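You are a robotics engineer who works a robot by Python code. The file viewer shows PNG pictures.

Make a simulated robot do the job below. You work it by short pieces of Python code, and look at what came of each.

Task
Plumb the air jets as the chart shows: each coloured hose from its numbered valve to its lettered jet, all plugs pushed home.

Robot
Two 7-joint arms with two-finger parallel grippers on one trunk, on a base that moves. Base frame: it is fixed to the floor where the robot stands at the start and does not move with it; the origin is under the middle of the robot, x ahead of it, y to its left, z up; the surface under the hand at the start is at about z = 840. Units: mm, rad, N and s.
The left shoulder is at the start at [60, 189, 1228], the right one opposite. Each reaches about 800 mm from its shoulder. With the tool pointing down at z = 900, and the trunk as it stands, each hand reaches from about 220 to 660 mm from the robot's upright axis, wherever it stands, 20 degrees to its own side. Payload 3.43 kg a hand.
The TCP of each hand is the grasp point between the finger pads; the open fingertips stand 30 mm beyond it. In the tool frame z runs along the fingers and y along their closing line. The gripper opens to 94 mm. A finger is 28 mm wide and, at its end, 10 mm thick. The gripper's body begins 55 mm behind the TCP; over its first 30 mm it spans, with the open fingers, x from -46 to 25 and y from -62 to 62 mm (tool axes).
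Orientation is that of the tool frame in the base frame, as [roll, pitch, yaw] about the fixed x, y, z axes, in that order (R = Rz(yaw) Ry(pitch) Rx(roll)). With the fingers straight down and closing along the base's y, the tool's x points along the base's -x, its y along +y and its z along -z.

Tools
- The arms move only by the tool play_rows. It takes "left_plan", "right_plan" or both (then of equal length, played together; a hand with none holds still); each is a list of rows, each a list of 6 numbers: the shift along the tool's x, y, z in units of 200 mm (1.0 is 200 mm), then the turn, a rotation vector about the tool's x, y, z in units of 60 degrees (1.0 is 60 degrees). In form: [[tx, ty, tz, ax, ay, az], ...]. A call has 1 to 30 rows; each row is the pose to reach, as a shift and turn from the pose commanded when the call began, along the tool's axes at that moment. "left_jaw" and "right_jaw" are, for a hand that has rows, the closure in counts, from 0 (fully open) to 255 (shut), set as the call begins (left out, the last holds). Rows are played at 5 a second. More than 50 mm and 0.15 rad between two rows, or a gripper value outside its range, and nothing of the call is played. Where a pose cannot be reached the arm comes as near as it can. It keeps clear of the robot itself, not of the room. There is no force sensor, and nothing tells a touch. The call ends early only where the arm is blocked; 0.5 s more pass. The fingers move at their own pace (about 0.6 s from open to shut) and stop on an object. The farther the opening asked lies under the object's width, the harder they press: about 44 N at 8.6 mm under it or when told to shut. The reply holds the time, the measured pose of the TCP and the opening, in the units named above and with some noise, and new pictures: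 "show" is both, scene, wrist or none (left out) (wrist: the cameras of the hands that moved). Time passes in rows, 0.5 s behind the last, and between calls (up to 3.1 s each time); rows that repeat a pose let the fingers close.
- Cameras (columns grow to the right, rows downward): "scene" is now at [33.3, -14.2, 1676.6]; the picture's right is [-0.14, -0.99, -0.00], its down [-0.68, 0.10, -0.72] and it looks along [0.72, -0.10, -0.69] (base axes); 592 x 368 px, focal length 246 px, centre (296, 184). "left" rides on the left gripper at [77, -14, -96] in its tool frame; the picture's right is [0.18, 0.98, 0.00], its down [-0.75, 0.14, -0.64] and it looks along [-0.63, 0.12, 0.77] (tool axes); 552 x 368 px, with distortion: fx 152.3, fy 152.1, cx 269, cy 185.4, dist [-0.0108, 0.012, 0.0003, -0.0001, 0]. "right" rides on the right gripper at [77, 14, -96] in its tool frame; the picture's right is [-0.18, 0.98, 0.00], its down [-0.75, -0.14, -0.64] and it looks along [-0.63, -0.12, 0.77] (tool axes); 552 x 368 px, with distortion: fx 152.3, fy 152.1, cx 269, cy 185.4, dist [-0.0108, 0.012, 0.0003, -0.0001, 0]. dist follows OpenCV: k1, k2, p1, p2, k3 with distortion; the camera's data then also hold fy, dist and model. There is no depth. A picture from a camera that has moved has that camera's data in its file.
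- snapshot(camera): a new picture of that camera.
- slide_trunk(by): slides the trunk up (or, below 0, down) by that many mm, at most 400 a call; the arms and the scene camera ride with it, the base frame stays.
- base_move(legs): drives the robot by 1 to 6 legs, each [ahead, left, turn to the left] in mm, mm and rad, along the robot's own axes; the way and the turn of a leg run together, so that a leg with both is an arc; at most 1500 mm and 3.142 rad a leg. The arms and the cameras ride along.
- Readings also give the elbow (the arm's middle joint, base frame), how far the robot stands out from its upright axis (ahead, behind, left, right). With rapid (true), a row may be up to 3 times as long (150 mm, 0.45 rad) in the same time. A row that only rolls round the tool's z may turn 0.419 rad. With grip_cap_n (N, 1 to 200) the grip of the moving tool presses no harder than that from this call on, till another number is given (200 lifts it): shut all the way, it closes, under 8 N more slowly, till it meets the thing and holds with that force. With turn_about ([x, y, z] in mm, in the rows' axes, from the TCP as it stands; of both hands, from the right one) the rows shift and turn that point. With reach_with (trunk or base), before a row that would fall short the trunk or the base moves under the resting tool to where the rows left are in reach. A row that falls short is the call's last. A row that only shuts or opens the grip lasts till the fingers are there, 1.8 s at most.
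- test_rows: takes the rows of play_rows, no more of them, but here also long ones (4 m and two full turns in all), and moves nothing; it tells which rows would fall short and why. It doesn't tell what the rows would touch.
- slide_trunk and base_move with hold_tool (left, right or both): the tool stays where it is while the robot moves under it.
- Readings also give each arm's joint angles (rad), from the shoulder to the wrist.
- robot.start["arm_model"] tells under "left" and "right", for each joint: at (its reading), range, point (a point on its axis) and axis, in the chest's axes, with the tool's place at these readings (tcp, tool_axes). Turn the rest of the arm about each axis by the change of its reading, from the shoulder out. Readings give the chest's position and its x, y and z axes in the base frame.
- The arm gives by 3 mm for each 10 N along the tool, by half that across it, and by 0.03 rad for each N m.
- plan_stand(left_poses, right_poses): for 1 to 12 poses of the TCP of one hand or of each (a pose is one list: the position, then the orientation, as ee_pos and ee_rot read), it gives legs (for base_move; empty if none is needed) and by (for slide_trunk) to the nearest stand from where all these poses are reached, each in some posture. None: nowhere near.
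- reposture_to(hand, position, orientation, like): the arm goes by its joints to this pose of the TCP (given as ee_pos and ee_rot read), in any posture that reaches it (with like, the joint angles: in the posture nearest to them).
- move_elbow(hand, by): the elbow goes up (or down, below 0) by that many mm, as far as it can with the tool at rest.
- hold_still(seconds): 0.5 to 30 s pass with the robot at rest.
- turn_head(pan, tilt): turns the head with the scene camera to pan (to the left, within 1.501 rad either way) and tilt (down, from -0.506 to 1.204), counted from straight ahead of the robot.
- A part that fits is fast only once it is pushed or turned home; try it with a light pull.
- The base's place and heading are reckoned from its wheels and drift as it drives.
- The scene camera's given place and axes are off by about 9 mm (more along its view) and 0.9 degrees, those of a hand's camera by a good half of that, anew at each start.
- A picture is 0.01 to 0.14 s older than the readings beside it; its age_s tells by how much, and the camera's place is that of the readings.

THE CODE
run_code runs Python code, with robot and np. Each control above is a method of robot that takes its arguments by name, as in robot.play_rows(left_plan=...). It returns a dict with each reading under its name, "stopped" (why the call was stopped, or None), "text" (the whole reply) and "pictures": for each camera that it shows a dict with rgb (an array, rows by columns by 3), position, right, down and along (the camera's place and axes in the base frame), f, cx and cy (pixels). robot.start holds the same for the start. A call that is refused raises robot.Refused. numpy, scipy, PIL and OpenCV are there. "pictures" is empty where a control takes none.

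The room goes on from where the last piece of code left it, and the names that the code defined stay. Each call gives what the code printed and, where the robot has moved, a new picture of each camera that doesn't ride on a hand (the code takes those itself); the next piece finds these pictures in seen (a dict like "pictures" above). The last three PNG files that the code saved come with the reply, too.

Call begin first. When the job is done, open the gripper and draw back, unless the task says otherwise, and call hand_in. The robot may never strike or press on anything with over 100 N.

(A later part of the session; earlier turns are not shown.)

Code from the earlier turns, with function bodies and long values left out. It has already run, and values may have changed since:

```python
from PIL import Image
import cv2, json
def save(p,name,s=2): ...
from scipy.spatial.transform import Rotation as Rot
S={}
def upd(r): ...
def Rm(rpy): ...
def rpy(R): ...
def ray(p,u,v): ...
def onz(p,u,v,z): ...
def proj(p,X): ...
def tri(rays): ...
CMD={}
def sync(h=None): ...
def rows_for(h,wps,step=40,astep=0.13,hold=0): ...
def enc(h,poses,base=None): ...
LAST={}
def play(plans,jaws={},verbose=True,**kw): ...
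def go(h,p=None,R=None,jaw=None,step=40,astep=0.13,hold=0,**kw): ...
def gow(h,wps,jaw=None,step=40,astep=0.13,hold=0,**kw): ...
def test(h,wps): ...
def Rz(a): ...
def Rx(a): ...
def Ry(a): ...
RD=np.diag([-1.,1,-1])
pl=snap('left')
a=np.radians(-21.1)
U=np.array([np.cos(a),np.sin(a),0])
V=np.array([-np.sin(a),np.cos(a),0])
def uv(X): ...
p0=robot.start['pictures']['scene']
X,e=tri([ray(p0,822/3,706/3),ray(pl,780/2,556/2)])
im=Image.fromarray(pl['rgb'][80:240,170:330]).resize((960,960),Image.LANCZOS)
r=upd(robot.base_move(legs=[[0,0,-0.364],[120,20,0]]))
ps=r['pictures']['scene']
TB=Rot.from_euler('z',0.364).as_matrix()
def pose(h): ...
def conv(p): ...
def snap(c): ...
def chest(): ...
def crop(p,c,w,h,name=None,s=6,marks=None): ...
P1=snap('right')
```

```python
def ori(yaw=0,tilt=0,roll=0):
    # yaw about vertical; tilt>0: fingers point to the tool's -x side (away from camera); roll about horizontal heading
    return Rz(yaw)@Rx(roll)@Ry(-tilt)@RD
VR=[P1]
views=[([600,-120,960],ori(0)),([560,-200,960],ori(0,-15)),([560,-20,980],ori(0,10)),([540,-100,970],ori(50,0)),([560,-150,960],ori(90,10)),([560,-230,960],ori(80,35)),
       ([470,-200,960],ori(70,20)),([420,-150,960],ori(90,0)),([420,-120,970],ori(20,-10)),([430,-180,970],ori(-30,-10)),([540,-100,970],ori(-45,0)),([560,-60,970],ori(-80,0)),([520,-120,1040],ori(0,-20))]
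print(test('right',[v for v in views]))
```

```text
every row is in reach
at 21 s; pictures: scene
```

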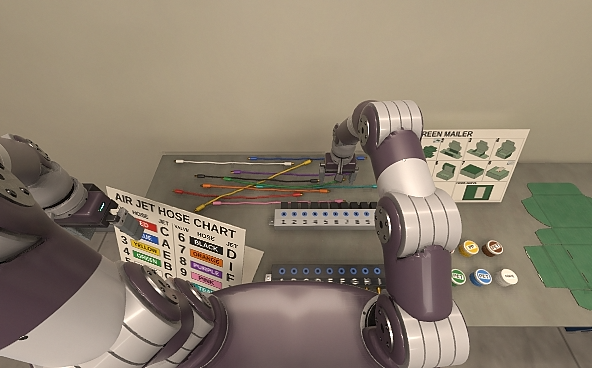

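```python
def mosaic(ims,cols,name,s=1):
    ims=[np.array(i) for i in ims]
    h=max(i.shape[0] for i in ims);w=max(i.shape[1] for i in ims)
    rows=(len(ims)+cols-1)//cols
    M=np.zeros((rows*h,cols*w,3),np.uint8)
    for k,i in enumerate(ims):
        M[k//cols*h:k//cols*h+i.shape[0],k%cols*w:k%cols*w+i.shape[1]]=i
    im=Image.fromarray(M)
    if s!=1: im=im.resize((int(im.width*s),int(im.height*s)),Image.LANCZOS)
    im.save(name)
for p,R in views:
    if not go('right',p,R,hold=2): break
    VR.append(snap('right'))
mosaic([p['rgb'] for p in VR[1:13]],3,'m.png')
```

```text
right pos [ 598.43 -120.55  959.  ] err [-1.57 -0.55 -1.  ] rerr(deg) [-0.09 -0.17  0.02] open 94.0 t 22.4
right pos [ 559.48 -200.34  961.4 ] err [-0.52 -0.34  1.4 ] rerr(deg) [ 0.03 -0.05 -0.04] open 94.0 t 23.7
right pos [558.3  -23.37 979.8 ] err [-1.7  -3.37 -0.2 ] rerr(deg) [ 0.09 -0.03 -0.19] open 94.0 t 25.4
right pos [537.8  -98.49 969.3 ] err [-2.2   1.51 -0.7 ] rerr(deg) [0.43 0.06 0.23] open 94.0 t 27.2
right pos [ 559.81 -150.35  959.7 ] err [-0.19 -0.35 -0.3 ] rerr(deg) [ 0.26 -0.15 -0.32] open 94.0 t 28.9
right pos [ 559.59 -229.84  962.3 ] err [-0.41  0.16  2.3 ] rerr(deg) [ 0.08 -0.23 -0.02] open 94.0 t 30.4
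right pos [ 466.27 -200.33  960.8 ] err [-3.73 -0.33  0.8 ] rerr(deg) [ 0.29 -0.02 -0.15] open 94.0 t 31.7
right pos [ 417.38 -148.97  961.1 ] err [-2.62  1.03  1.1 ] rerr(deg) [ 0.11 -0.26  0.05] open 94.0 t 33.3
right pos [ 417.38 -120.61  974.8 ] err [-2.62 -0.61  4.8 ] rerr(deg) [-1.99 -2.61  3.69] open 94.0 t 37.2
right pos [ 422.59 -177.8   970.3 ] err [-7.41  2.2   0.3 ] rerr(deg) [-6.21 -3.63  1.47] open 94.0 t 39.7
right pos [537.34 -97.27 968.7 ] err [-2.66  2.73 -1.3 ] rerr(deg) [-2.42 -1.72 -0.08] open 94.0 t 41.6
right pos [537.29 -97.72 968.9 ] err [-22.71 -37.72  -1.1 ] rerr(deg) [-2.92 -0.82 34.91] open 94.0 t 41.9
right pos [537.28 -97.4  969.7 ] err [ 17.28  22.6  -70.3 ] rerr(deg) [ -9.34 -21.63 -43.88] open 94.0 t 42.3
at 42 s; pictures: scene, m.png
```

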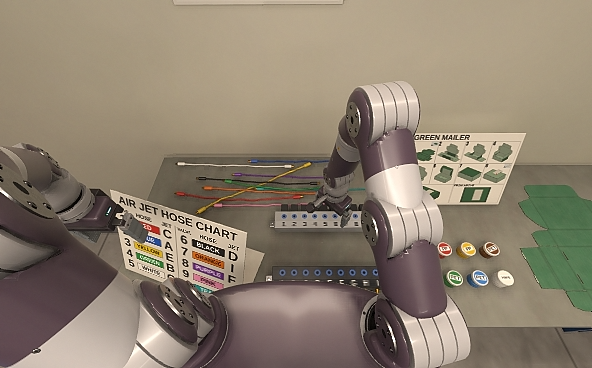

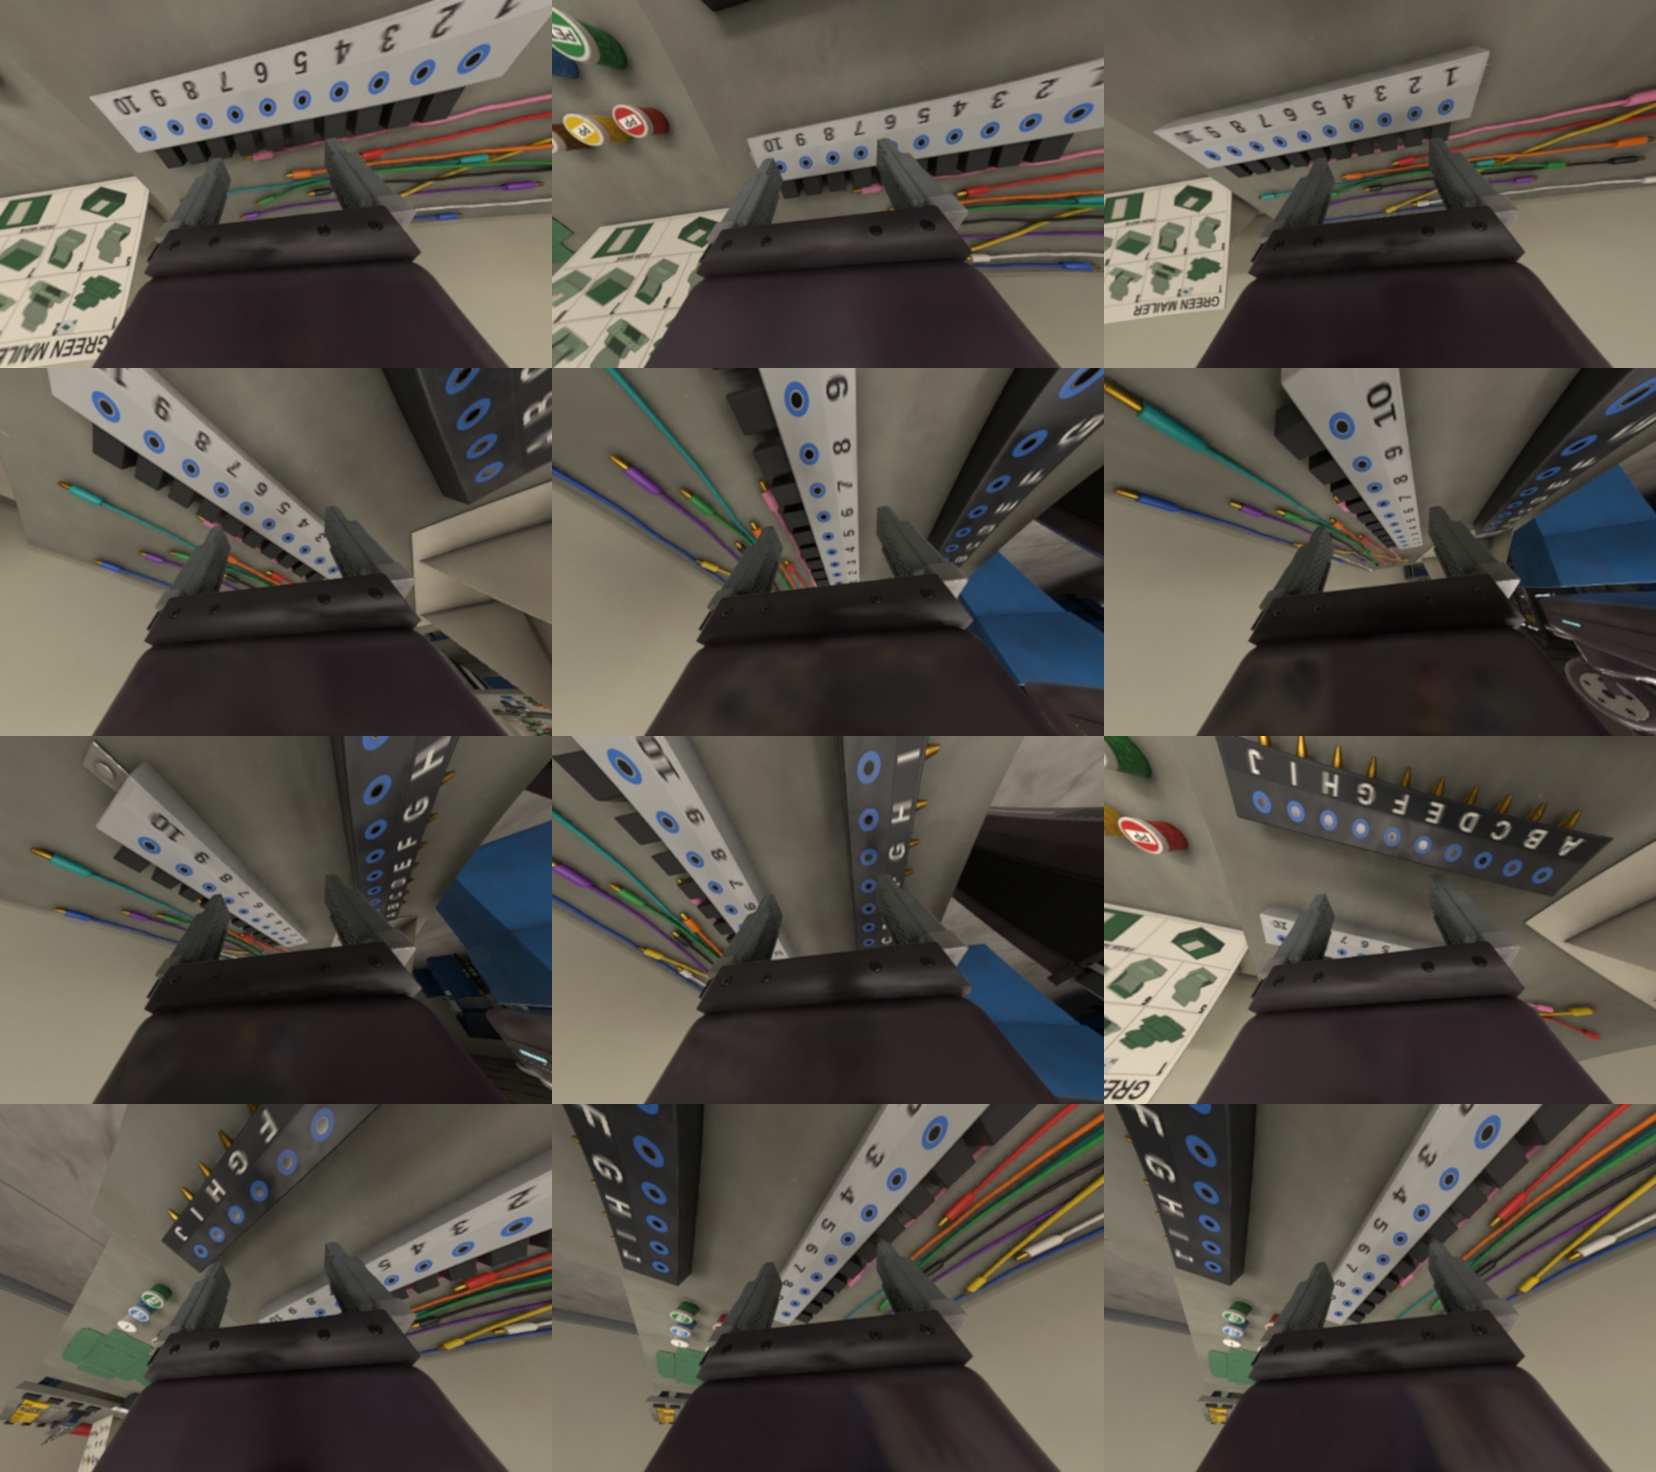

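```python
print(LAST['r']['text']); print(LAST['r'].keys())
print(CMD['right'], pose('right'))
```

```text
time_s: 42.3
left_ee_pos: [474.9, 250.5, 1198.8]
left_ee_rot: [-3.141, 0.003, 2.778]
left_opening: 93.9
left_joint angles: [0.85, -0.33, 0.581, 1.983, 0.003, 0.904, -0.853]
left_elbow: [267.2, 139.8, 1545.0]
right_ee_pos: [467.4, -282.3, 969.7]
right_ee_rot: [-3.134, 0.052, 2.0]
right_opening: 94.0
right_joint angles: [-0.222, 0.972, -0.23, 2.194, 2.88, -0.19, -1.883]
right_elbow: [373.9, -257.5, 1432.6]
right hand out of reach, approached as far as the arm can: row 1 (row 1: joint 5 at its end (1 is at the shoulder); short by 9.0 mm and 0.105 rad)
right joints allow a turn about the tool's z of: [4.712, -1.047]
trunk travel left (down, up): [-821.0, 169.0]
robot x, y, heading: [123.3, -26.3, -0.362]
stands out: [466.0, 246.0, 444.0, 266.0]
chest position: [125.6, -25.6, 1248.9]
chest axes: [[0.935, -0.3548, -0.0011], [0.3548, 0.935, -0.0006], [0.0012, 0.0002, 1.0]]
head pan, tilt: [-0.002, 0.951]
dict_keys(['stopped', 'text', 'time_s', 'left_ee_pos', 'left_ee_rot', 'left_opening', 'left_joint angles', 'left_elbow', 'right_ee_pos', 'right_ee_rot', 'right_opening', 'right_joint angles', 'right_elbow', 'right hand out of reach, approached as far as the arm can', "right joints allow a turn about the tool's z of", 'trunk travel left (down, up)', 'robot x, y, heading', 'stands out', 'chest position', 'chest axes', 'head pan, tilt', 'pictures'])
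(array([ 520., -120., 1040.]), array([[-0.94, -0.  , -0.34],
       [-0.  ,  1.  ,  0.  ],
       [ 0.34,  0.  , -0.94]])) (array([537.28, -97.4 , 969.7 ]), array([[-0.71,  0.7 ,  0.03],
       [ 0.7 ,  0.71, -0.04],
       [-0.05, -0.01, -1.  ]]))
at 42 s; pictures: none, as the robot has not moved
```

```python
def play(plans,jaws={},verbose=True,**kw):
    n=max(len(v) for v in plans.values())
    plans={h:v+[v[-1]]*(n-len(v)) for h,v in plans.items()}
    i=0;ok=True
    while i<n:
        j=min(n,i+30)
        for h,v in plans.items():
            for k in range(i,j):
                if Rot.from_matrix(CMD[h][1].T@v[k][1]).magnitude()>2.8: j=min(j,max(k,i+1));break
        a={h+'_plan':enc(h,v[i:j]) for h,v in plans.items()}
        for h,v in jaws.items(): a[h+'_jaw']=int(v)
        r=upd(robot.play_rows(**a,**kw)); LAST['r']=r
        for h,v in plans.items(): CMD[h]=v[j-1]
        extra=[k for k in r if k not in robot.start and 'allow a turn' not in k]
        if r['stopped'] or any('reach' in k or 'block' in k for k in extra):
            print('STOPPED',r['stopped'],{k:r[k] for k in extra}); ok=False
            for h in plans: sync(h)
            break
        elif extra: print('NOTE',{k:r[k] for k in extra})
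        i=j
    if verbose:
        for h in plans:
            p,R=pose(h); print(h,'pos',p,'err',p-CMD[h][0],'rerr',np.degrees(Rot.from_matrix(R@CMD[h][1].T).as_rotvec()),'open',S[h+'_opening'],'q',S[h+'_joint angles'],'t',S['time_s'])
    return ok
AM=robot.start['arm_model']
def chestT():
    return chest(),TB@np.array(S['chest axes']).T
def fk(h,q,ch=None,allpts=False):
    m=AM[h];R=np.eye(3);t=np.zeros(3);pts=[]
    for i in range(7):
        ax=np.array(m['axis'][i]);ax/=np.linalg.norm(ax);pt=np.array(m['point'][i])
        pts.append(R@pt+t)
        Ri=Rot.from_rotvec(ax*(q[i]-m['at'][i])).as_matrix()
        t=t+R@(pt-Ri@pt);R=R@Ri
    c,Rc=ch or chestT()
    p=c+Rc@(R@np.array(m['tcp'])+t);Rt=Rc@R@np.array(m['tool_axes']).T
    if allpts: return p,Rt,[c+Rc@x for x in pts]
    return p,Rt
for h in('left','right'):
    p,R=fk(h,S[h+'_joint angles']);print(p,pose(h)[0],np.degrees(Rot.from_matrix(R@pose(h)[1].T).as_rotvec()))
# analytic IK: arm plane is vertical; free parameter phi = j2+j3+j4
def _mk(h):
    m=AM[h];q=np.array(m['at']);P=np.array(m['point']);sg=1 if h=='left' else -1
    az=sg*q[0];e=np.array([np.cos(az),np.sin(az),0])
    pl=lambda X:np.array([X@e,X[2]])
    a=pl(P[2]-P[1]);b=pl(P[3]-P[2]);c=pl(P[5]-P[3])
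    ang=lambda x:np.arctan2(x[0],x[1])
    return dict(sh=P[1],sg=sg,L=[np.linalg.norm(x) for x in(a,b,c)],off=[ang(a)-q[1],ang(b)-q[1]-q[2],ang(c)-q[1:4].sum()],Lt=np.linalg.norm(np.array(m['tcp'])-P[5]),rng=np.array(m['range']))
GE={h:_mk(h) for h in AM};print(GE)
def ik_all(h,p,R,ch=None,phis=np.arange(1.0,3.6,0.04)):
    g=GE[h];c,Rc=ch or chestT();p=Rc.T@(np.array(p,float)-c);R=Rc.T@R;sg=g['sg']
    w=p-R[:,2]*g['Lt']-g['sh'];az=np.arctan2(w[1],w[0]);r=np.hypot(w[0],w[1]);L=g['L'];o=g['off'];out=[]
    for phi in phis:
        e=np.array([r-L[2]*np.sin(phi+o[2]),w[2]-L[2]*np.cos(phi+o[2])]);d=np.linalg.norm(e)
        cs=(d*d-L[0]**2-L[1]**2)/(2*L[0]*L[1])
        if abs(cs)>1: continue
        for s in(1,-1):
            be=s*np.arccos(cs);a1=np.arctan2(e[0],e[1])-np.arctan2(L[1]*np.sin(be),L[0]+L[1]*np.cos(be))
            q2=a1-o[0];q3=a1+be-o[1]-q2;q4=phi-q2-q3
            F=Rot.from_euler('ZY',[az,phi]).as_matrix()   # z along forearm
            M=F.T@R
            t=np.arccos(np.clip(M[2,2],-1,1));a=np.arctan2(M[1,2],M[0,2]);b=np.arctan2(M[2,1],-M[2,0])
            wr=lambda x:(x+np.pi)%(2*np.pi)-np.pi
            for a_,t_,b_ in((a,t,b),(wr(a+np.pi),-t,wr(b+np.pi))):
                q=np.array([sg*az,q2,q3,q4,-sg*a_,t_,-sg*b_])
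                mg=np.min(np.minimum(q-g['rng'][:,0],g['rng'][:,1]-q))
                if mg>0: out.append((mg,q))
    return out
for h in('left','right'):
    so=ik_all(h,*pose(h));q0=np.array(S[h+'_joint angles'])
    b=min(so,key=lambda x:np.abs(x[1]-q0).sum());print(b,q0)
    print([np.round(fk(h,s[1])[0]-pose(h)[0],1) for s in so[::8]])
sync('right');go('right',[537,-120,1080])
```

```text
[ 354.03  403.62 1200.01] [ 354.6   403.16 1198.8 ] [ 0.01 -0.09 -0.01]
[536.   -97.75 970.37] [537.28 -97.4  969.7 ] [-0.13 -0.06 -0.05]
{'left': {'sh': array([ 58.1, 190. ,   0.3]), 'sg': 1, 'L': [np.float64(158.8060508204912), np.float64(162.44892530188721), np.float64(272.71033025367205)], 'off': [np.float64(-0.001386553116661693), np.float64(0.21349090468241622), np.float64(-0.12923276676024376)], 'Lt': np.float64(205.00048780429768), 'rng': array([[-2.25,  2.25],
       [-0.31,  2.71],
       [-0.45,  1.66],
       [ 0.03,  2.57],
       [-2.86,  2.86],
       [-2.01,  0.96],
       [-3.  ,  3.  ]])}, 'right': {'sh': array([  58.1, -187.6,    0.7]), 'sg': -1, 'L': [np.float64(158.74325112232358), np.float64(162.51801959726302), np.float64(272.6492616109962)], 'off': [np.float64(-0.0015562542650897626), np.float64(0.21339233754870843), np.float64(-0.12972550173549546)], 'Lt': np.float64(205.00048780429768), 'rng': array([[-2.25,  2.25],
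       [-0.31,  2.71],
       [-0.45,  1.66],
       [ 0.03,  2.57],
       [-2.86,  2.86],
       [-2.01,  0.96],
       [-3.  ,  3.  ]])}}
(np.float64(0.09319678323170297), array([ 0.85, -0.22,  0.41,  2.09,  0.  ,  0.86, -0.85])) [ 0.85 -0.33  0.58  1.98  0.    0.9  -0.85]
[array([ 0.3,  0.1, -0.3])]
(np.float64(0.5399348674900909), array([-0.22,  0.81,  0.09,  2.02, -0.24,  0.2 ,  1.23])) [-0.22  0.97 -0.23  2.19  2.88 -0.19 -1.88]
[array([ 0.3, -0.3, -0.2]), array([ 0.3, -0.3, -0.2])]
STOPPED None {'right hand out of reach, approached as far as the arm can': 'row 1 (row 1: joint 5 at its end (1 is at the shoulder); short by 30.0 mm and 0.0 rad)'}
right pos [535.69 -99.4  978.6 ] err [0. 0. 0.] rerr [0. 0. 0.] open 94.0 q [-0.225, 0.942, -0.23, 2.213, 2.833, -0.197, -1.838] t 42.8
at 43 s; pictures: scene
```

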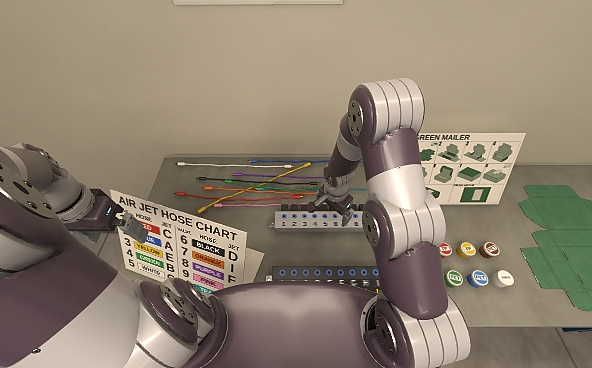

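```python
def best_ik(h,p,R,branch=None,ch=None,near=None):
    so=ik_all(h,p,R,ch)
    if branch is not None: so=[s for s in so if np.sign(s[1][5])==branch]
    if not so: return None
    if near is not None: return min(so,key=lambda s:np.abs(s[1]-near).sum()-2*min(s[0],0.3))
    return max(so,key=lambda s:s[0])
def repost(h,p,R,like=None):
    a=dict(hand=h,position=list(map(float,TB.T@np.array(p,float))),orientation=list(map(float,rpy(TB.T@R))))
    if like is not None: a['like']=list(map(float,like))
    r=upd(robot.reposture_to(**a));LAST['r']=r
    CMD[h]=(np.array(p,float),R)
    print(h,'repost',r['stopped'],pose(h)[0],S[h+'_joint angles'])
    if r['stopped']: sync(h)
b=best_ik('right',[560,-150,1060],ori(0),1);print(b)
repost('right',[560,-150,1060],ori(0),b[1])
# ring detector
from scipy.optimize import least_squares
from scipy import ndimage as ndi
def blueness(rgb):
    f=rgb.astype(float); return f[...,2]-f[...,0]
def rings(p,thr=35):
    b=blueness(p['rgb']);m=(b>thr)&(p['rgb'][...,1].astype(int)>p['rgb'][...,0].astype(int)+8)
    lab,n=ndi.label(m);out=[]
    for i,sl in enumerate(ndi.find_objects(lab)):
        mm=lab[sl]==i+1
        if mm.sum()<25 or mm.sum()>2500: continue
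        if sl[0].start<2 or sl[1].start<2 or sl[0].stop>b.shape[0]-2 or sl[1].stop>b.shape[1]-2: continue
        y0,y1,x0,x1=max(sl[0].start-3,0),sl[0].stop+3,max(sl[1].start-3,0),sl[1].stop+3
        sub=b[y0:y1,x0:x1];k=6
        up=cv2.resize(sub,None,fx=k,fy=k,interpolation=cv2.INTER_CUBIC)
        pk=np.percentile(b[sl][mm],80);bg=np.median(np.r_[sub[0],sub[-1],sub[:,0],sub[:,-1]])
        cs,_=cv2.findContours((up>(pk+bg)/2).astype(np.uint8),cv2.RETR_EXTERNAL,cv2.CHAIN_APPROX_NONE)
        if not cs: continue
        c=max(cs,key=cv2.contourArea)
        if len(c)<20: continue
        (cx,cy),(A,B),an=cv2.fitEllipse(c);ar=cv2.contourArea(c)/(np.pi*A*B/4)
        pts=c[:,0,:].astype(float)
        t=np.radians(an);d=pts-[cx,cy];rr=np.hypot((d@[np.cos(t),np.sin(t)])/(A/2),(d@[-np.sin(t),np.cos(t)])/(B/2))
        if np.std(rr)>0.05 or max(A,B)/min(A,B)>3.5: continue
        out.append(dict(c=np.array([(cx+.5)/k-.5+x0,(cy+.5)/k-.5+y0]),ax=(A/k,B/k),pts=(pts[::max(1,len(pts)//16)]+.5)/k-.5+[x0,y0]))
    return out
PORT0={}
for i in range(10):
    PORT0[str(i+1)]=np.array([563.,62-37*i,887]);PORT0['ABCDEFGHIJ'[i]]=np.array([363.,62-37*i,887])
for p in VR:
    rs=rings(p);print(len(rs),[np.round(onz(p,*r['c'],887)[:2]).astype(int).tolist() for r in rs])
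```

```text
(np.float64(0.45916312872398257), array([-0.04,  0.62,  0.02,  2.  ,  0.  ,  0.5 ,  0.04]))
right repost None [ 561.23 -150.45 1060.4 ] [-0.049, 0.742, -0.229, 2.133, -0.005, 0.496, 0.054]
6 [[564, -81], [565, -116], [565, -151], [566, -185], [566, -219], [567, -254]]
10 [[559, 59], [560, 24], [560, -11], [560, -46], [561, -81], [561, -116], [562, -150], [562, -185], [562, -219], [563, -253]]
8 [[557, 56], [557, 21], [558, -15], [558, -50], [558, -85], [559, -155], [560, -190], [560, -224]]
10 [[556, 64], [556, 29], [557, -6], [557, -41], [558, -75], [558, -110], [558, -144], [559, -179], [559, -213], [560, -247]]
11 [[557, -260], [364, -17], [557, -225], [364, 18], [556, -190], [363, 53], [556, -155], [555, -120], [555, -86], [555, -51], [554, -16]]
11 [[560, -233], [372, -167], [560, -199], [372, -132], [559, -165], [372, -98], [559, -130], [372, -63], [559, -96], [371, -29], [558, -62]]
4 [[558, -277], [558, -243], [558, -210], [557, -177]]
8 [[364, -203], [364, -168], [551, -269], [363, -134], [550, -234], [363, -100], [550, -200], [362, -65]]
11 [[552, -266], [364, -234], [363, -199], [551, -231], [363, -165], [551, -197], [362, -130], [550, -162], [362, -95], [550, -128], [361, -60]]
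11 [[365, -260], [364, -225], [364, -189], [364, -154], [363, -118], [363, -82], [363, -46], [362, -10], [362, 26], [361, 63], [555, -152]]
11 [[366, -83], [367, -119], [367, -154], [368, -189], [558, 26], [368, -224], [558, -10], [368, -259], [558, -46], [558, -81], [559, -188]]
12 [[562, 29], [376, -114], [563, -6], [376, -148], [563, -42], [377, -183], [563, -76], [378, -217], [564, -111], [378, -251], [564, -146], [565, -215]]
14 [[562, 29], [376, -114], [563, -7], [376, -148], [563, -42], [377, -183], [563, -77], [378, -217], [564, -112], [378, -251], [564, -146], [565, -181], [565, -216], [565, -250]]
13 [[559, 27], [375, -116], [560, -8], [376, -150], [561, -43], [377, -185], [561, -77], [378, -219], [562, -112], [379, -253], [563, -146], [563, -181], [564, -215]]
at 46 s; pictures: scene
```

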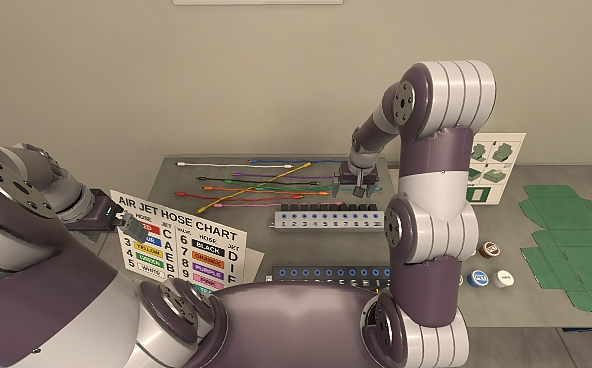

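```python
CAL={'left':np.zeros(6),'right':np.zeros(6),'scene':np.zeros(6)}
def cal(p,d=None):
    if d is None: d=CAL[p['cam']]
    raw=p.get('raw',p)
    C=np.stack([raw['right'],raw['down'],raw['along']],1);u,_,vt=np.linalg.svd(C);C=u@vt
    q=dict(p);q['raw']={k:raw[k] for k in('position','right','down','along')}
    q['position']=raw['position']+C@d[:3];C=C@Rot.from_rotvec(d[3:6]).as_matrix()
    q['right'],q['down'],q['along']=C.T;return q
NAMES=[str(i+1) for i in range(10)]+list('ABCDEFGHIJ')
def ports_from(x):
    # x: valve1 (3), jetA (3), pitch, ang valve, ang jet
    P={}
    for i in range(10):
        P[NAMES[i]]=x[0:3]+i*x[6]*np.array([np.sin(x[7]),-np.cos(x[7]),0])
        P[NAMES[10+i]]=x[3:6]+i*x[6]*np.array([np.sin(x[8]),-np.cos(x[8]),0])
    return P
XP=np.array([557,57,887,365,57,887,35,0.005,0.005]);PORT=ports_from(XP)
def match(p,tol=16):
    out=[];q=cal(p)
    for r in rings(p):
        X=onz(q,*r['c'],PORT['1'][2]);n=min(PORT,key=lambda k:np.linalg.norm(PORT[k]-X))
        if np.linalg.norm(PORT[n][:2]-X[:2])<tol: out.append((n,r))
    return out
th=np.linspace(0,2*np.pi,8,endpoint=False);CIRC=np.stack([np.cos(th),np.sin(th),0*th],1)
def ring_c(q,X,rad=9.5):
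    # centre of the projected ellipse
    pts=proj(q,X+CIRC*rad);return pts.mean(0)*2-proj(q,X)[0] if False else ell_c(pts)
def ell_c(pts):
    m=pts.mean(0);x,y=(pts-m).T
    c=np.linalg.lstsq(np.stack([x*x,x*y,y*y,x,y],1),np.ones(len(x)),rcond=None)[0]
    return m+np.linalg.solve([[2*c[0],c[1]],[c[1],2*c[2]]],[-c[3],-c[4]])
OB=[(p,match(p)) for p in VR]
def res(x,ob):
    P=ports_from(x[6:15]);o=[]
    for p,ms in ob:
        q=cal(p,x[:6])
        for n,r in ms: o+=list(ring_c(q,P[n])-r['c'])
    return np.array(o)
sol=least_squares(res,np.r_[np.zeros(6),XP],args=(OB,),loss='soft_l1',f_scale=0.5,x_scale=np.r_[1,1,1,.01,.01,.01,np.ones(7),.01,.01])
print(np.round(sol.x,4).tolist(),np.std(sol.fun))
for o in OB:
    r=res(sol.x,[o]).reshape(-1,2);print(len(r),r.mean(0),r.std(0))
a=[snap('right') for i in range(6)]
for p in a: print(p['tcp'],p['position'],np.round(p['along'],4).tolist(),p['R'].T@(p['position']-p['tcp']),p['age_s'])
```

```text
[-3.1789, 2.2568, -0.6233, -0.0016, -0.0084, 0.0008, 563.3514, 63.6261, 878.0341, 363.355, 61.9405, 879.0103, 36.9236, 0.0073, 0.0114] 3.0977924549445492
6 [-0.36 -0.18] [0.49 0.04]
10 [ 0.09 -0.1 ] [0.26 0.2 ]
8 [0.52 1.12] [0.28 0.22]
10 [0.47 0.49] [0.24 0.13]
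11 [0.08 0.26] [0.27 0.09]
9 [0.57 0.19] [0.44 0.29]
3 [-12.41 -24.  ] [4.4  8.51]
5 [-0.49  0.39] [0.61 0.64]
11 [-0.15 -0.04] [0.27 0.31]
11 [-0.67 -1.92] [1.03 0.82]
11 [-0.01 -0.84] [0.97 0.7 ]
12 [-0.39  0.28] [0.5  0.36]
14 [-0.38  0.02] [0.46 0.36]
13 [ 0.63 -0.19] [0.74 0.77]
[ 561.23 -150.45 1060.4 ] [ 485.11 -135.47 1157.4 ] [0.6311, -0.1201, -0.7663] [ 76.1   14.74 -97.05] 0.088
[ 561.23 -150.45 1060.4 ] [ 485.11 -135.47 1157.4 ] [0.6311, -0.1201, -0.7663] [ 76.1   14.74 -97.05] 0.088
[ 561.23 -150.45 1060.4 ] [ 485.11 -135.47 1157.4 ] [0.6311, -0.1201, -0.7663] [ 76.1   14.74 -97.05] 0.088
[ 561.23 -150.45 1060.4 ] [ 485.11 -135.47 1157.4 ] [0.6311, -0.1201, -0.7663] [ 76.1   14.74 -97.05] 0.088
[ 561.23 -150.45 1060.4 ] [ 485.11 -135.47 1157.4 ] [0.6311, -0.1201, -0.7663] [ 76.1   14.74 -97.05] 0.088
[ 561.23 -150.45 1060.4 ] [ 485.11 -135.47 1157.4 ] [0.6311, -0.1201, -0.7663] [ 76.1   14.74 -97.05] 0.088
at 46 s; pictures: none, as the robot has not moved
```

```python
CAL['right']=sol.x[:6].copy();XP=sol.x[6:].copy();PORT=ports_from(XP)
OB=[(p,match(p,10)) for p in VR]
sol=least_squares(res,sol.x,args=(OB,),loss='soft_l1',f_scale=0.5,x_scale=np.r_[1,1,1,.01,.01,.01,np.ones(7),.01,.01])
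print(np.round(sol.x,4).tolist(),np.std(sol.fun))
CAL['right']=sol.x[:6].copy();XP=sol.x[6:].copy();PORT=ports_from(XP)
for o in OB:
    p=o[0]
    r=res(sol.x,[o]).reshape(-1,2);print(len(r),r.mean(0),r.std(0),p['R'].T@(p['position']-p['tcp']),np.round(p['R'].T@p['along'],4).tolist(),p['age_s'])
for i in range(6):
    upd(robot.hold_still(seconds=0.5));p=snap('right')
    print(p['tcp'],p['position'],np.round(p['along'],4).tolist(),S['right_ee_rot'],S['right_joint angles'],chest(),np.mean([r['c'] for r in rings(p)][:3],0))
```

```text
[-2.949, 0.4055, 1.3099, -0.0022, -0.0092, 0.0009, 563.4638, 63.7353, 875.3183, 363.4281, 62.1712, 876.3322, 36.9468, 0.007, 0.0109] 0.7586863951302282
6 [-0.42  0.04] [0.42 0.03] [ 76.17  14.23 -95.2 ] [-0.6321, -0.1182, 0.7657] 0.091
10 [ 0.04 -0.  ] [0.25 0.2 ] [ 74.16  13.57 -96.54] [-0.6316, -0.1185, 0.7662] 0.094
8 [0.36 1.75] [0.14 0.32] [ 77.18  14.74 -96.75] [-0.632, -0.1196, 0.7657] 0.098
10 [0.37 0.23] [0.17 0.09] [ 75.14  14.69 -98.26] [-0.6312, -0.1183, 0.7665] 0.12
11 [0.03 0.35] [0.26 0.14] [ 76.02  13.65 -97.11] [-0.629, -0.1183, 0.7683] 0.109
11 [ 0.62 -0.11] [0.67 0.52] [ 76.96  13.54 -96.68] [-0.6321, -0.1157, 0.7662] 0.114
4 [0.62 0.11] [0.17 0.07] [ 77.38  13.71 -98.38] [-0.6319, -0.1168, 0.7662] 0.102
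8 [-0.62 -0.25] [0.22 0.48] [ 73.76  13.32 -97.71] [-0.6322, -0.1167, 0.7659] 0.089
11 [-0.15  0.03] [0.3  0.31] [ 76.17  13.85 -98.02] [-0.6301, -0.1179, 0.7675] 0.094
11 [-0.49 -1.55] [1.08 0.85] [ 74.69  13.91 -97.23] [-0.6323, -0.1162, 0.7659] 0.09
11 [ 0.13 -0.73] [0.93 0.71] [ 73.96  13.79 -98.11] [-0.6299, -0.1171, 0.7678] 0.098
12 [-0.4   0.17] [0.47 0.34] [ 75.79  15.04 -97.22] [-0.6331, -0.1157, 0.7655] 0.103
14 [-0.38 -0.08] [0.44 0.34] [ 75.66  14.9  -97.25] [-0.6328, -0.1151, 0.7657] 0.088
13 [ 0.62 -0.3 ] [0.77 0.76] [ 75.24  13.39 -95.34] [-0.6315, -0.1182, 0.7664] 0.106
[ 561.2  -150.36 1060.3 ] [ 485.08 -135.37 1157.3 ] [0.6311, -0.12, -0.7664] [-3.138, 0.0, 2.779] [-0.049, 0.742, -0.229, 2.133, -0.005, 0.496, 0.056] [ 126.5    20.48 1248.9 ] [382.43  93.71]
[ 561.32 -150.95 1060.6 ] [ 485.2  -135.97 1157.6 ] [0.6311, -0.12, -0.7664] [-3.138, 0.0, 2.779] [-0.047, 0.742, -0.229, 2.131, -0.005, 0.496, 0.054] [ 126.4    20.44 1248.9 ] [382.72  93.56]
[ 561.28 -150.86 1060.6 ] [ 485.16 -135.88 1157.5 ] [0.6311, -0.12, -0.7664] [-3.138, 0.0, 2.779] [-0.047, 0.742, -0.229, 2.131, -0.005, 0.496, 0.054] [ 126.5    20.48 1248.9 ] [382.72  93.57]
[ 561.19 -150.89 1060.5 ] [ 485.16 -135.88 1157.5 ] [0.631, -0.12, -0.7664] [-3.138, 0.0, 2.779] [-0.047, 0.742, -0.229, 2.131, -0.005, 0.496, 0.054] [ 126.5    20.48 1248.9 ] [382.71  93.59]
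[ 561.28 -150.86 1060.5 ] [ 485.16 -135.88 1157.5 ] [0.6311, -0.12, -0.7664] [-3.138, 0.0, 2.779] [-0.047, 0.742, -0.229, 2.131, -0.005, 0.496, 0.054] [ 126.5    20.48 1248.9 ] [382.71  93.57]
[ 561.28 -150.86 1060.6 ] [ 485.16 -135.88 1157.5 ] [0.6311, -0.12, -0.7664] [-3.138, 0.0, 2.779] [-0.047, 0.742, -0.229, 2.131, -0.005, 0.496, 0.054] [ 126.5    20.48 1248.9 ] [382.71  93.57]
at 49 s; pictures: scene
```

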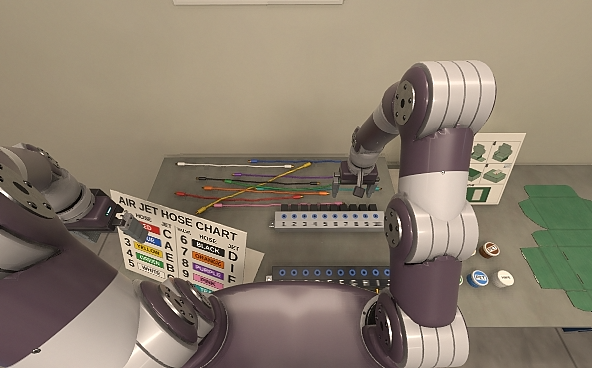

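```python
def look(c,t=0.5):
    upd(robot.hold_still(seconds=t));p=snap(c);p['q']=list(S[c+'_joint angles']) if c!='scene' else None;p['ch']=chestT();return p
views=[([600,-120,950],ori(0)),([560,-220,950],ori(0,-12)),([570,-20,950],ori(0,10)),([540,-100,960],ori(50,0)),([560,-150,945],ori(90,10)),([560,-230,950],ori(80,35)),
       ([480,-200,950],ori(70,20)),([440,-150,950],ori(80,5)),([450,-120,1000],ori(10,5)),([480,-180,1000],ori(-30,5)),([560,-100,960],ori(-45,0)),([560,-60,960],ori(-80,0)),([540,-120,1040],ori(0,-10))]
for p,R in views:
    b=best_ik('right',p,R,1);print(None if b is None else b)
```

```text
(np.float64(0.5393768664618128), array([-0.11,  0.81,  0.37,  1.54,  0.  ,  0.42,  0.11]))
(np.float64(0.37096594208955125), array([ 0.13,  1.02, -0.02,  1.75, -0.05,  0.59, -0.08]))
(np.float64(0.8051861375299092), array([-0.4 ,  0.73,  0.42,  1.68, -0.45,  0.15,  0.84]))
(np.float64(0.6993960139502808), array([-0.19,  0.7 ,  0.37,  1.81,  0.  ,  0.26, -0.69]))
(np.float64(0.6400512194055796), array([ 0.05,  0.8 ,  0.31,  1.77,  0.59,  0.32, -2.18]))
(np.float64(0.234811502502415), array([ 0.47,  1.02,  0.1 ,  1.76,  0.98,  0.73, -2.76]))
(np.float64(0.4401271670095528), array([ 0.35,  0.21,  1.19,  1.52,  1.03,  0.41, -2.56]))
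(np.float64(0.519692796838664), array([ 0.  ,  0.25,  0.99,  1.84,  1.09,  0.1 , -2.48]))
(np.float64(0.49238247165761717), array([-0.17,  0.18,  0.79,  2.03,  0.  ,  0.05, -0.  ]))
(np.float64(0.5677108797920745), array([ 0.02,  0.3 ,  0.66,  2.  , -0.38,  0.11,  0.89]))
(np.float64(0.6593936303840793), array([-0.18,  0.8 ,  0.23,  1.81,  0.  ,  0.3 ,  0.96]))
(np.float64(0.6194101926941449), array([-0.28,  0.77,  0.31,  1.72,  0.  ,  0.34,  1.67]))
(np.float64(0.2857933293349033), array([-0.12,  0.64,  0.17,  1.83,  0.03,  0.67,  0.09]))
at 49 s; pictures: none, as the robot has not moved
```

```python
VR2=[]
for p,R in views:
    if not go('right',p,R): break
    VR2.append(look('right',0.8))
OB=[(p,match(p,10)) for p in VR2]
xs=np.r_[1,1,1,.01,.01,.01,np.ones(7),.01,.01]
sol=least_squares(res,sol.x,args=(OB,),loss='soft_l1',f_scale=0.5,x_scale=xs)
print(np.round(sol.x,4).tolist(),np.std(sol.fun))
for o in OB:
    p=o[0]
    r=res(sol.x,[o]).reshape(-1,2);print(len(r),r.mean(0),r.std(0),p['R'].T@(p['position']-p['tcp']),np.round(p['R'].T@p['along'],4).tolist(),p['tcp']-fk('right',p['q'],p['ch'])[0])
```

```text
right pos [ 601.63 -120.83  950.3 ] err [ 1.63 -0.83  0.3 ] rerr [-0.21  0.23 -0.03] open 94.0 q [-0.112, 1.073, -0.162, 1.848, -0.009, 0.384, 0.122] t 50.4
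right pos [ 562.6  -219.49  950.4 ] err [2.6  0.51 0.4 ] rerr [ 0.26 -0.03 -0.15] open 94.0 q [0.127, 1.079, -0.143, 1.822, -0.04, 0.592, -0.089] t 52.3
right pos [575.45 -19.51 952.3 ] err [5.45 0.49 2.3 ] rerr [-0.03  0.15  0.02] open 94.0 q [-0.396, 0.934, 0.026, 1.911, -0.548, 0.129, 0.934] t 54.9
right pos [ 541.46 -100.52  959.8 ] err [ 1.46 -0.52 -0.2 ] rerr [0.23 0.   0.17] open 94.0 q [-0.187, 0.929, -0.072, 2.066, 0.014, 0.218, -0.702] t 57.7
right pos [ 559.81 -148.1   946.1 ] err [-0.19  1.9   1.1 ] rerr [0.03 0.03 0.11] open 94.0 q [0.044, 0.918, 0.068, 1.922, 0.634, 0.295, -2.229] t 60.2
right pos [ 562.7  -230.15  950.6 ] err [ 2.7  -0.15  0.6 ] rerr [-0.13 -0.15 -0.16] open 94.0 q [0.464, 0.986, 0.152, 1.735, 0.977, 0.724, -2.752] t 62.3
right pos [ 480.45 -201.02  947.1 ] err [ 0.45 -1.02 -2.9 ] rerr [0.19 0.02 0.02] open 94.0 q [0.353, 0.546, 0.651, 1.906, 1.464, 0.354, -3.03] t 65.0
right pos [ 440.28 -150.09  949.2 ] err [ 0.28 -0.09 -0.8 ] rerr [-0.11  0.11 -0.26] open 94.0 q [-0.003, 0.326, 0.873, 1.922, 1.518, 0.084, -2.902] t 66.9
right pos [ 450.6  -117.91  999.7 ] err [ 0.6   2.09 -0.3 ] rerr [-0.17  0.1  -0.13] open 94.0 q [-0.185, 0.326, 0.541, 2.187, 1.822, -0.005, -1.808] t 70.6
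right pos [ 480.86 -180.75  999.2 ] err [ 0.86 -0.75 -0.8 ] rerr [ 0.   -0.18  0.07] open 94.0 q [0.016, 0.545, 0.223, 2.272, 2.046, -0.045, -1.539] t 73.1
STOPPED None {'right hand out of reach, approached as far as the arm can': 'row 2 (row 2: joint 5 at its end (1 is at the shoulder); short by 23.0 mm and 0.052 rad)'}
right pos [ 515.85 -143.13  980.7 ] err [0. 0. 0.] rerr [0. 0. 0.] open 94.0 q [-0.093, 0.878, -0.204, 2.318, 2.843, -0.117, -2.105] t 74.8
[-1.315, 1.2324, 0.656, -0.0026, -0.0134, 0.0006, 563.4109, 64.2199, 875.7034, 362.8701, 63.0394, 876.1497, 36.9752, 0.0054, 0.0077] 0.6601144551545671
10 [0.08 0.13] [0.15 0.02] [ 74.95  13.5  -96.42] [-0.6301, -0.119, 0.7674] [ 1.29 -1.06 -0.9 ]
8 [1.6  0.16] [0.72 0.08] [ 77.24  12.64 -97.15] [-0.6308, -0.1204, 0.7666] [ 2.81 -0.59 -1.52]
10 [ 0.12 -0.56] [0.14 0.29] [ 75.84  13.5  -96.21] [-0.6323, -0.1176, 0.7658] [ 2.37 -1.02 -0.5 ]
11 [-0.76  0.54] [0.23 0.12] [ 75.25  14.94 -96.08] [-0.6305, -0.1176, 0.7673] [ 1.7  -2.18 -0.46]
11 [ 0.34 -0.49] [0.13 0.17] [ 76.6   12.28 -97.64] [-0.6294, -0.1194, 0.7678] [ 1.64 -0.97 -0.82]
4 [0.44 0.09] [0.03 0.1 ] [ 76.26  13.48 -96.23] [-0.6318, -0.1189, 0.766] [ 2.53 -1.65 -3.16]
9 [0.04 0.27] [0.51 0.33] [ 76.42  13.74 -97.93] [-0.6323, -0.1172, 0.7657] [ 2.84 -1.48 -2.88]
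6 [-0.06 -0.03] [0.09 0.23] [ 75.55  13.18 -96.81] [-0.6304, -0.1165, 0.7675] [ 2.21 -0.92 -1.6 ]
10 [ 0.02 -0.31] [0.24 0.5 ] [ 75.68  13.37 -96.81] [-0.6309, -0.1198, 0.7665] [ 1.56  0.48 -0.72]
11 [-1.4   0.05] [0.52 0.15] [ 75.71  16.11 -96.8 ] [-0.6301, -0.1152, 0.7679] [ 1.35 -0.86 -1.54]
at 75 s; pictures: scene
```

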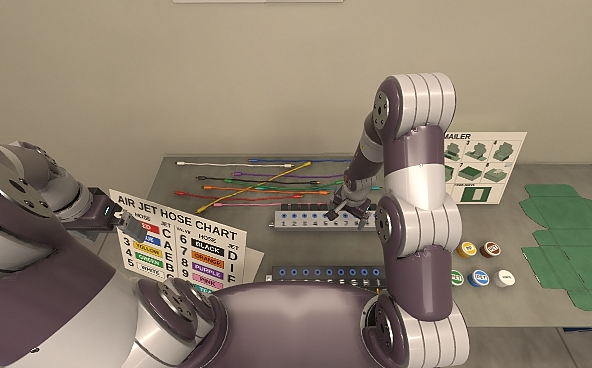

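```python
b=best_ik('right',[600,-150,1060],ori(0),1);repost('right',[600,-150,1060],ori(0),b[1])
def nomC(h):
    s=1 if h=='left' else -1
    C=np.array([[0.1843*s,0.9829,0],[-0.754,0.1414*s,-0.6415],[-0.631,0.118*s,0.7667]]).T
    u,_,vt=np.linalg.svd(C);return np.array([77.,-14*s,-96]),u@vt
def withpose(p,tp,R):
    t,C=nomC(p['cam']);q=dict(p);q.pop('raw',None);q['position']=tp+R@t;q['right'],q['down'],q['along']=(R@C).T;return q
def campose2tool(p):
    raw=p.get('raw',p);t,C=nomC(p['cam']);R=np.stack([raw['right'],raw['down'],raw['along']],1)@C.T
    u,_,vt=np.linalg.svd(R);R=u@vt;return raw['position']-R@t,R
srcs={'cam':lambda p,i:campose2tool(p),'tcp':lambda p,i:(p['tcp'],p['R']),'fk':lambda p,i:fk('right',p['q'],p['ch']),'cmd':lambda p,i:(np.array(views[i][0],float),views[i][1])}
def avg(ps):
    return np.mean([a for a,b in ps],0),Rot.from_matrix([b for a,b in ps]).mean().as_matrix()
srcs['cam+tcp']=lambda p,i:avg([srcs[k](p,i) for k in('cam','tcp')])
srcs['cam+fk']=lambda p,i:avg([srcs[k](p,i) for k in('cam','fk')])
srcs['all3']=lambda p,i:avg([srcs[k](p,i) for k in('cam','tcp','fk')])
for k,f in srcs.items():
    ob=[(withpose(p,*f(p,i)),m) for i,(p,m) in enumerate(OB)]
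    s=least_squares(res,sol.x,args=(ob,),x_scale=xs)
    print(k,np.round(s.x,4).tolist(),round(np.std(s.fun),3))
```

```text
right repost None [ 600.36 -149.78 1059.3 ] [-0.042, 0.824, -0.257, 1.965, -0.002, 0.606, 0.047]
cam [-1.8104, 0.3582, 0.567, -0.0062, -0.012, -0.0, 563.1029, 63.9645, 875.3049, 362.7003, 62.6676, 875.7443, 36.9617, 0.0071, 0.0095] 0.638
tcp [-2.6183, 1.8551, 0.3807, -0.0037, -0.0076, -0.002, 560.9891, 63.8696, 875.9597, 360.9064, 62.3131, 875.6959, 36.9901, 0.0128, 0.0139] 0.662
fk [-2.7866, 3.6316, -1.1967, -0.0006, -0.0059, -0.0038, 558.9006, 65.2629, 879.0012, 359.0461, 62.5137, 878.5626, 37.0201, 0.0147, 0.0129] 0.311
cmd [-2.7998, 1.3142, 3.7422, -0.0028, -0.0024, -0.0044, 558.7811, 62.4912, 874.2634, 361.5368, 59.6146, 875.8142, 36.5435, 0.0175, 0.0181] 0.942
cam+tcp [-2.2014, 1.0781, 0.5147, -0.0049, -0.0099, -0.001, 562.0515, 63.9072, 875.6006, 361.825, 62.4876, 875.6855, 36.9733, 0.0099, 0.0116] 0.421
cam+fk [-2.2933, 1.9863, -0.3029, -0.0034, -0.009, -0.0019, 561.0081, 64.6081, 877.1474, 360.8899, 62.5882, 877.1465, 36.9895, 0.0109, 0.0112] 0.341
all3 [-2.4005, 1.9253, -0.0524, -0.0035, -0.0085, -0.0019, 561.0033, 64.3521, 876.7363, 360.908, 62.4891, 876.6483, 36.9877, 0.0115, 0.012] 0.277
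at 78 s; pictures: scene
```

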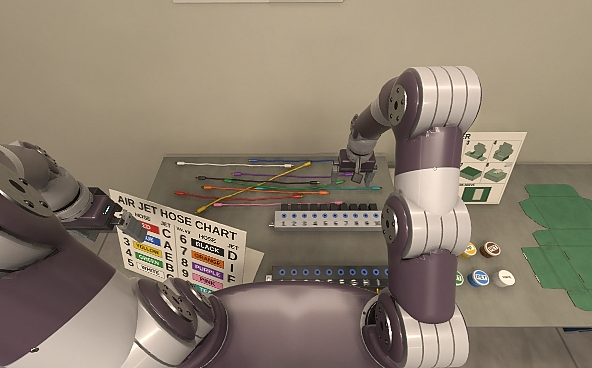

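```python
LOG=[]
def fused(h,p=None):
    a=fk(h,S[h+'_joint angles']);b=pose(h)
    l=[a,a,b]+([campose2tool(p)] if p is not None else [b])
    return avg(l)
def look(c,t=0.6):
    if t: upd(robot.hold_still(seconds=t))
    p=snap(c);p['ch']=chestT();p['qs']={h:list(S[h+'_joint angles']) for h in('left','right')}
    p['F']={h:fused(h,p if h==c else None) for h in('left','right')}
    if c!='scene':
        p['q']=p['qs'][c];LOG.append((c,p['q'],p['ch'],pose(c),campose2tool(p)))
        p=withpose(p,*p['F'][c]);p['tcp'],p['R']=p['F'][c]
    return cal(p)
ob=[(withpose(p,*avg([srcs[k](p,i) for k in('cam','tcp','fk','fk')])),m) for i,(p,m) in enumerate(OB)]
OBR=ob
s=least_squares(res,sol.x,args=(ob,),x_scale=xs);print(np.round(s.x,4).tolist(),np.std(s.fun))
CAL['right']=s.x[:6].copy();XP=s.x[6:].copy();PORT=ports_from(XP)
def rectify(p,o,ex,ey,xr,yr,s=5,grid=10):
    # picture laid onto the plane o+ex*x+ey*y ; x to the right, y down
    xs_=np.arange(xr[0],xr[1],1/s);ys_=np.arange(yr[0],yr[1],1/s);X,Y=np.meshgrid(xs_,ys_)
    W=o+X[...,None]*ex+Y[...,None]*ey;uvp=proj(p,W.reshape(-1,3)).reshape(*X.shape,2).astype(np.float32)
    uvp[((W-p['position'])@p['along'])<5]=-100
    a=cv2.remap(p['rgb'],uvp[...,0],uvp[...,1],cv2.INTER_CUBIC)
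    if grid:
        for x in np.arange(np.ceil(xr[0]/grid)*grid,xr[1],grid):
            for y in np.arange(np.ceil(yr[0]/grid)*grid,yr[1],grid):
                cv2.circle(a,(int((x-xr[0])*s),int((y-yr[0])*s)),1,(255,255,0),-1)
            if grid*s>=35 or int(x/grid)%2==0: cv2.putText(a,'%d'%x,(int((x-xr[0])*s)-10,12),0,0.38,(255,255,0),1,cv2.LINE_AA)
        for y in np.arange(np.ceil(yr[0]/grid)*grid,yr[1],grid):
            if grid*s>=20 or int(y/grid)%2==0: cv2.putText(a,'%d'%y,(2,int((y-yr[0])*s)+4),0,0.38,(255,255,0),1,cv2.LINE_AA)
    return a
# right hand lying on its side in front of the robot, left hand above it
Rr=np.array([[-1,0,0],[0,0,1],[0,1,0.]]).T   # x back, y up, z to the left
Rr=Rz(-35)@Rr;print(np.linalg.det(Rr))
print(best_ik('right',[640,-30,1060],Rr,1),best_ik('right',[640,-30,1060],Rr,-1))
print(test('right',[([640,-30,1060],Rr)]))
Rl=ori(-70,20)
print(best_ik('left',[620,40,1190],Rl,1),best_ik('left',[620,40,1190],Rl,-1))
```

```text
[-2.4988, 2.3516, -0.3377, -0.0028, -0.0079, -0.0024, 560.4786, 64.5771, 877.3044, 360.4468, 62.4925, 877.1296, 36.9954, 0.0123, 0.0123] 0.23227448614196905
1.0000000000000002
None (np.float64(0.5444089363914362), array([ 0.09,  0.64,  1.08,  1.21, -1.06, -1.46,  1.76]))
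right hand would fall short: row 1 (row 1: joint 6 at its end (1 is at the shoulder); short by 46.0 mm and 0.593 rad; another posture of the arm reaches the last pose; with reach_with the robot looks for a place from which the rows are in reach)
(np.float64(0.14148042177386377), array([-0.25,  0.44,  0.13,  1.59,  0.4 ,  0.82, -1.22])) (np.float64(0.11701310464048875), array([-0.25,  0.44,  0.13,  1.59, -2.75, -0.82,  1.92]))
at 78 s; pictures: scene
```

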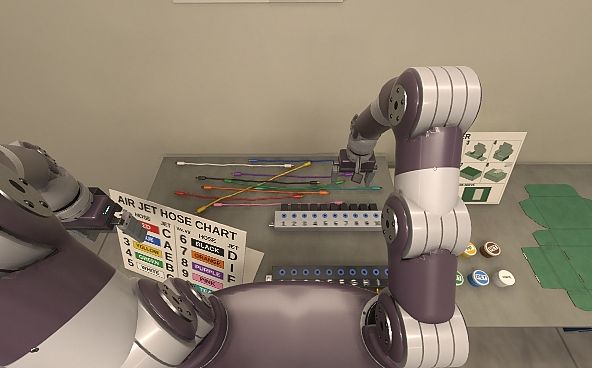

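```python
p0=conv(robot.start['pictures']['scene']);ps=look('scene',0)
crop(ps,(296,220),440,220,'z.png',4)
print('chart br',onz(p0,757/3,957/3,840),'bl',onz(p0,488/3,767/3,840),'back',onz(p0,858/3,808/3,840))
print('tr',tri([ray(p0,822/3,706/3),ray(ps,246,229)]))
print('tl',tri([ray(p0,516/3,543/3),ray(ps,108,189)]))
print('sign tr',tri([ray(p0,1742/3,598/3),ray(ps,526,132)]))
print('sign br',onz(p0,1646/3,826/3,840),'sign bl',onz(p0,1288/3,757/3,840))
print('sign tl',tri([ray(p0,1345/3,544/3),ray(cal(VR[1]),145,0.0+365)]))
print('sign bl',tri([ray(cal(VR[0]),358/3,455/3),ray(cal(VR[1]),136,177)]))
print('teal tip',tri([ray(cal(VR[0]),493/3,524/3),ray(cal(VR[4]),59,484-368),ray(cal(VR[7]),32,851-736)]))
```

```text
chart br [263.27 191.84 840.  ] bl [395.28 598.95 840.  ] back [446.65 130.96 840.  ]
tr (array([ 434.69,  157.46, 1060.42]), [0.7094116872773689, 0.7094116872773599])
tl (array([ 524.64,  533.6 , 1121.82]), [0.310830751247517, 0.31083075124733006])
sign tr (array([ 882.3 , -895.33, 1000.69]), [0.6391226711780901, 0.6391226711783483])
sign br [ 633.52 -782.32  840.  ] sign bl [ 635.91 -384.62  840.  ]
sign tl (array([ 842.56, -391.07, 1047.88]), [24.85772852464116, 24.85772852464113])
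sign bl (array([ 672.95, -445.47,  783.82]), [1.3617042145163565, 1.3617042145160305])
teal tip (array([ 705.34, -323.13,  851.99]), [1.3121139709321334, 0.7328716201305873, 0.6116336646233452])
at 78 s; pictures: z.png
```

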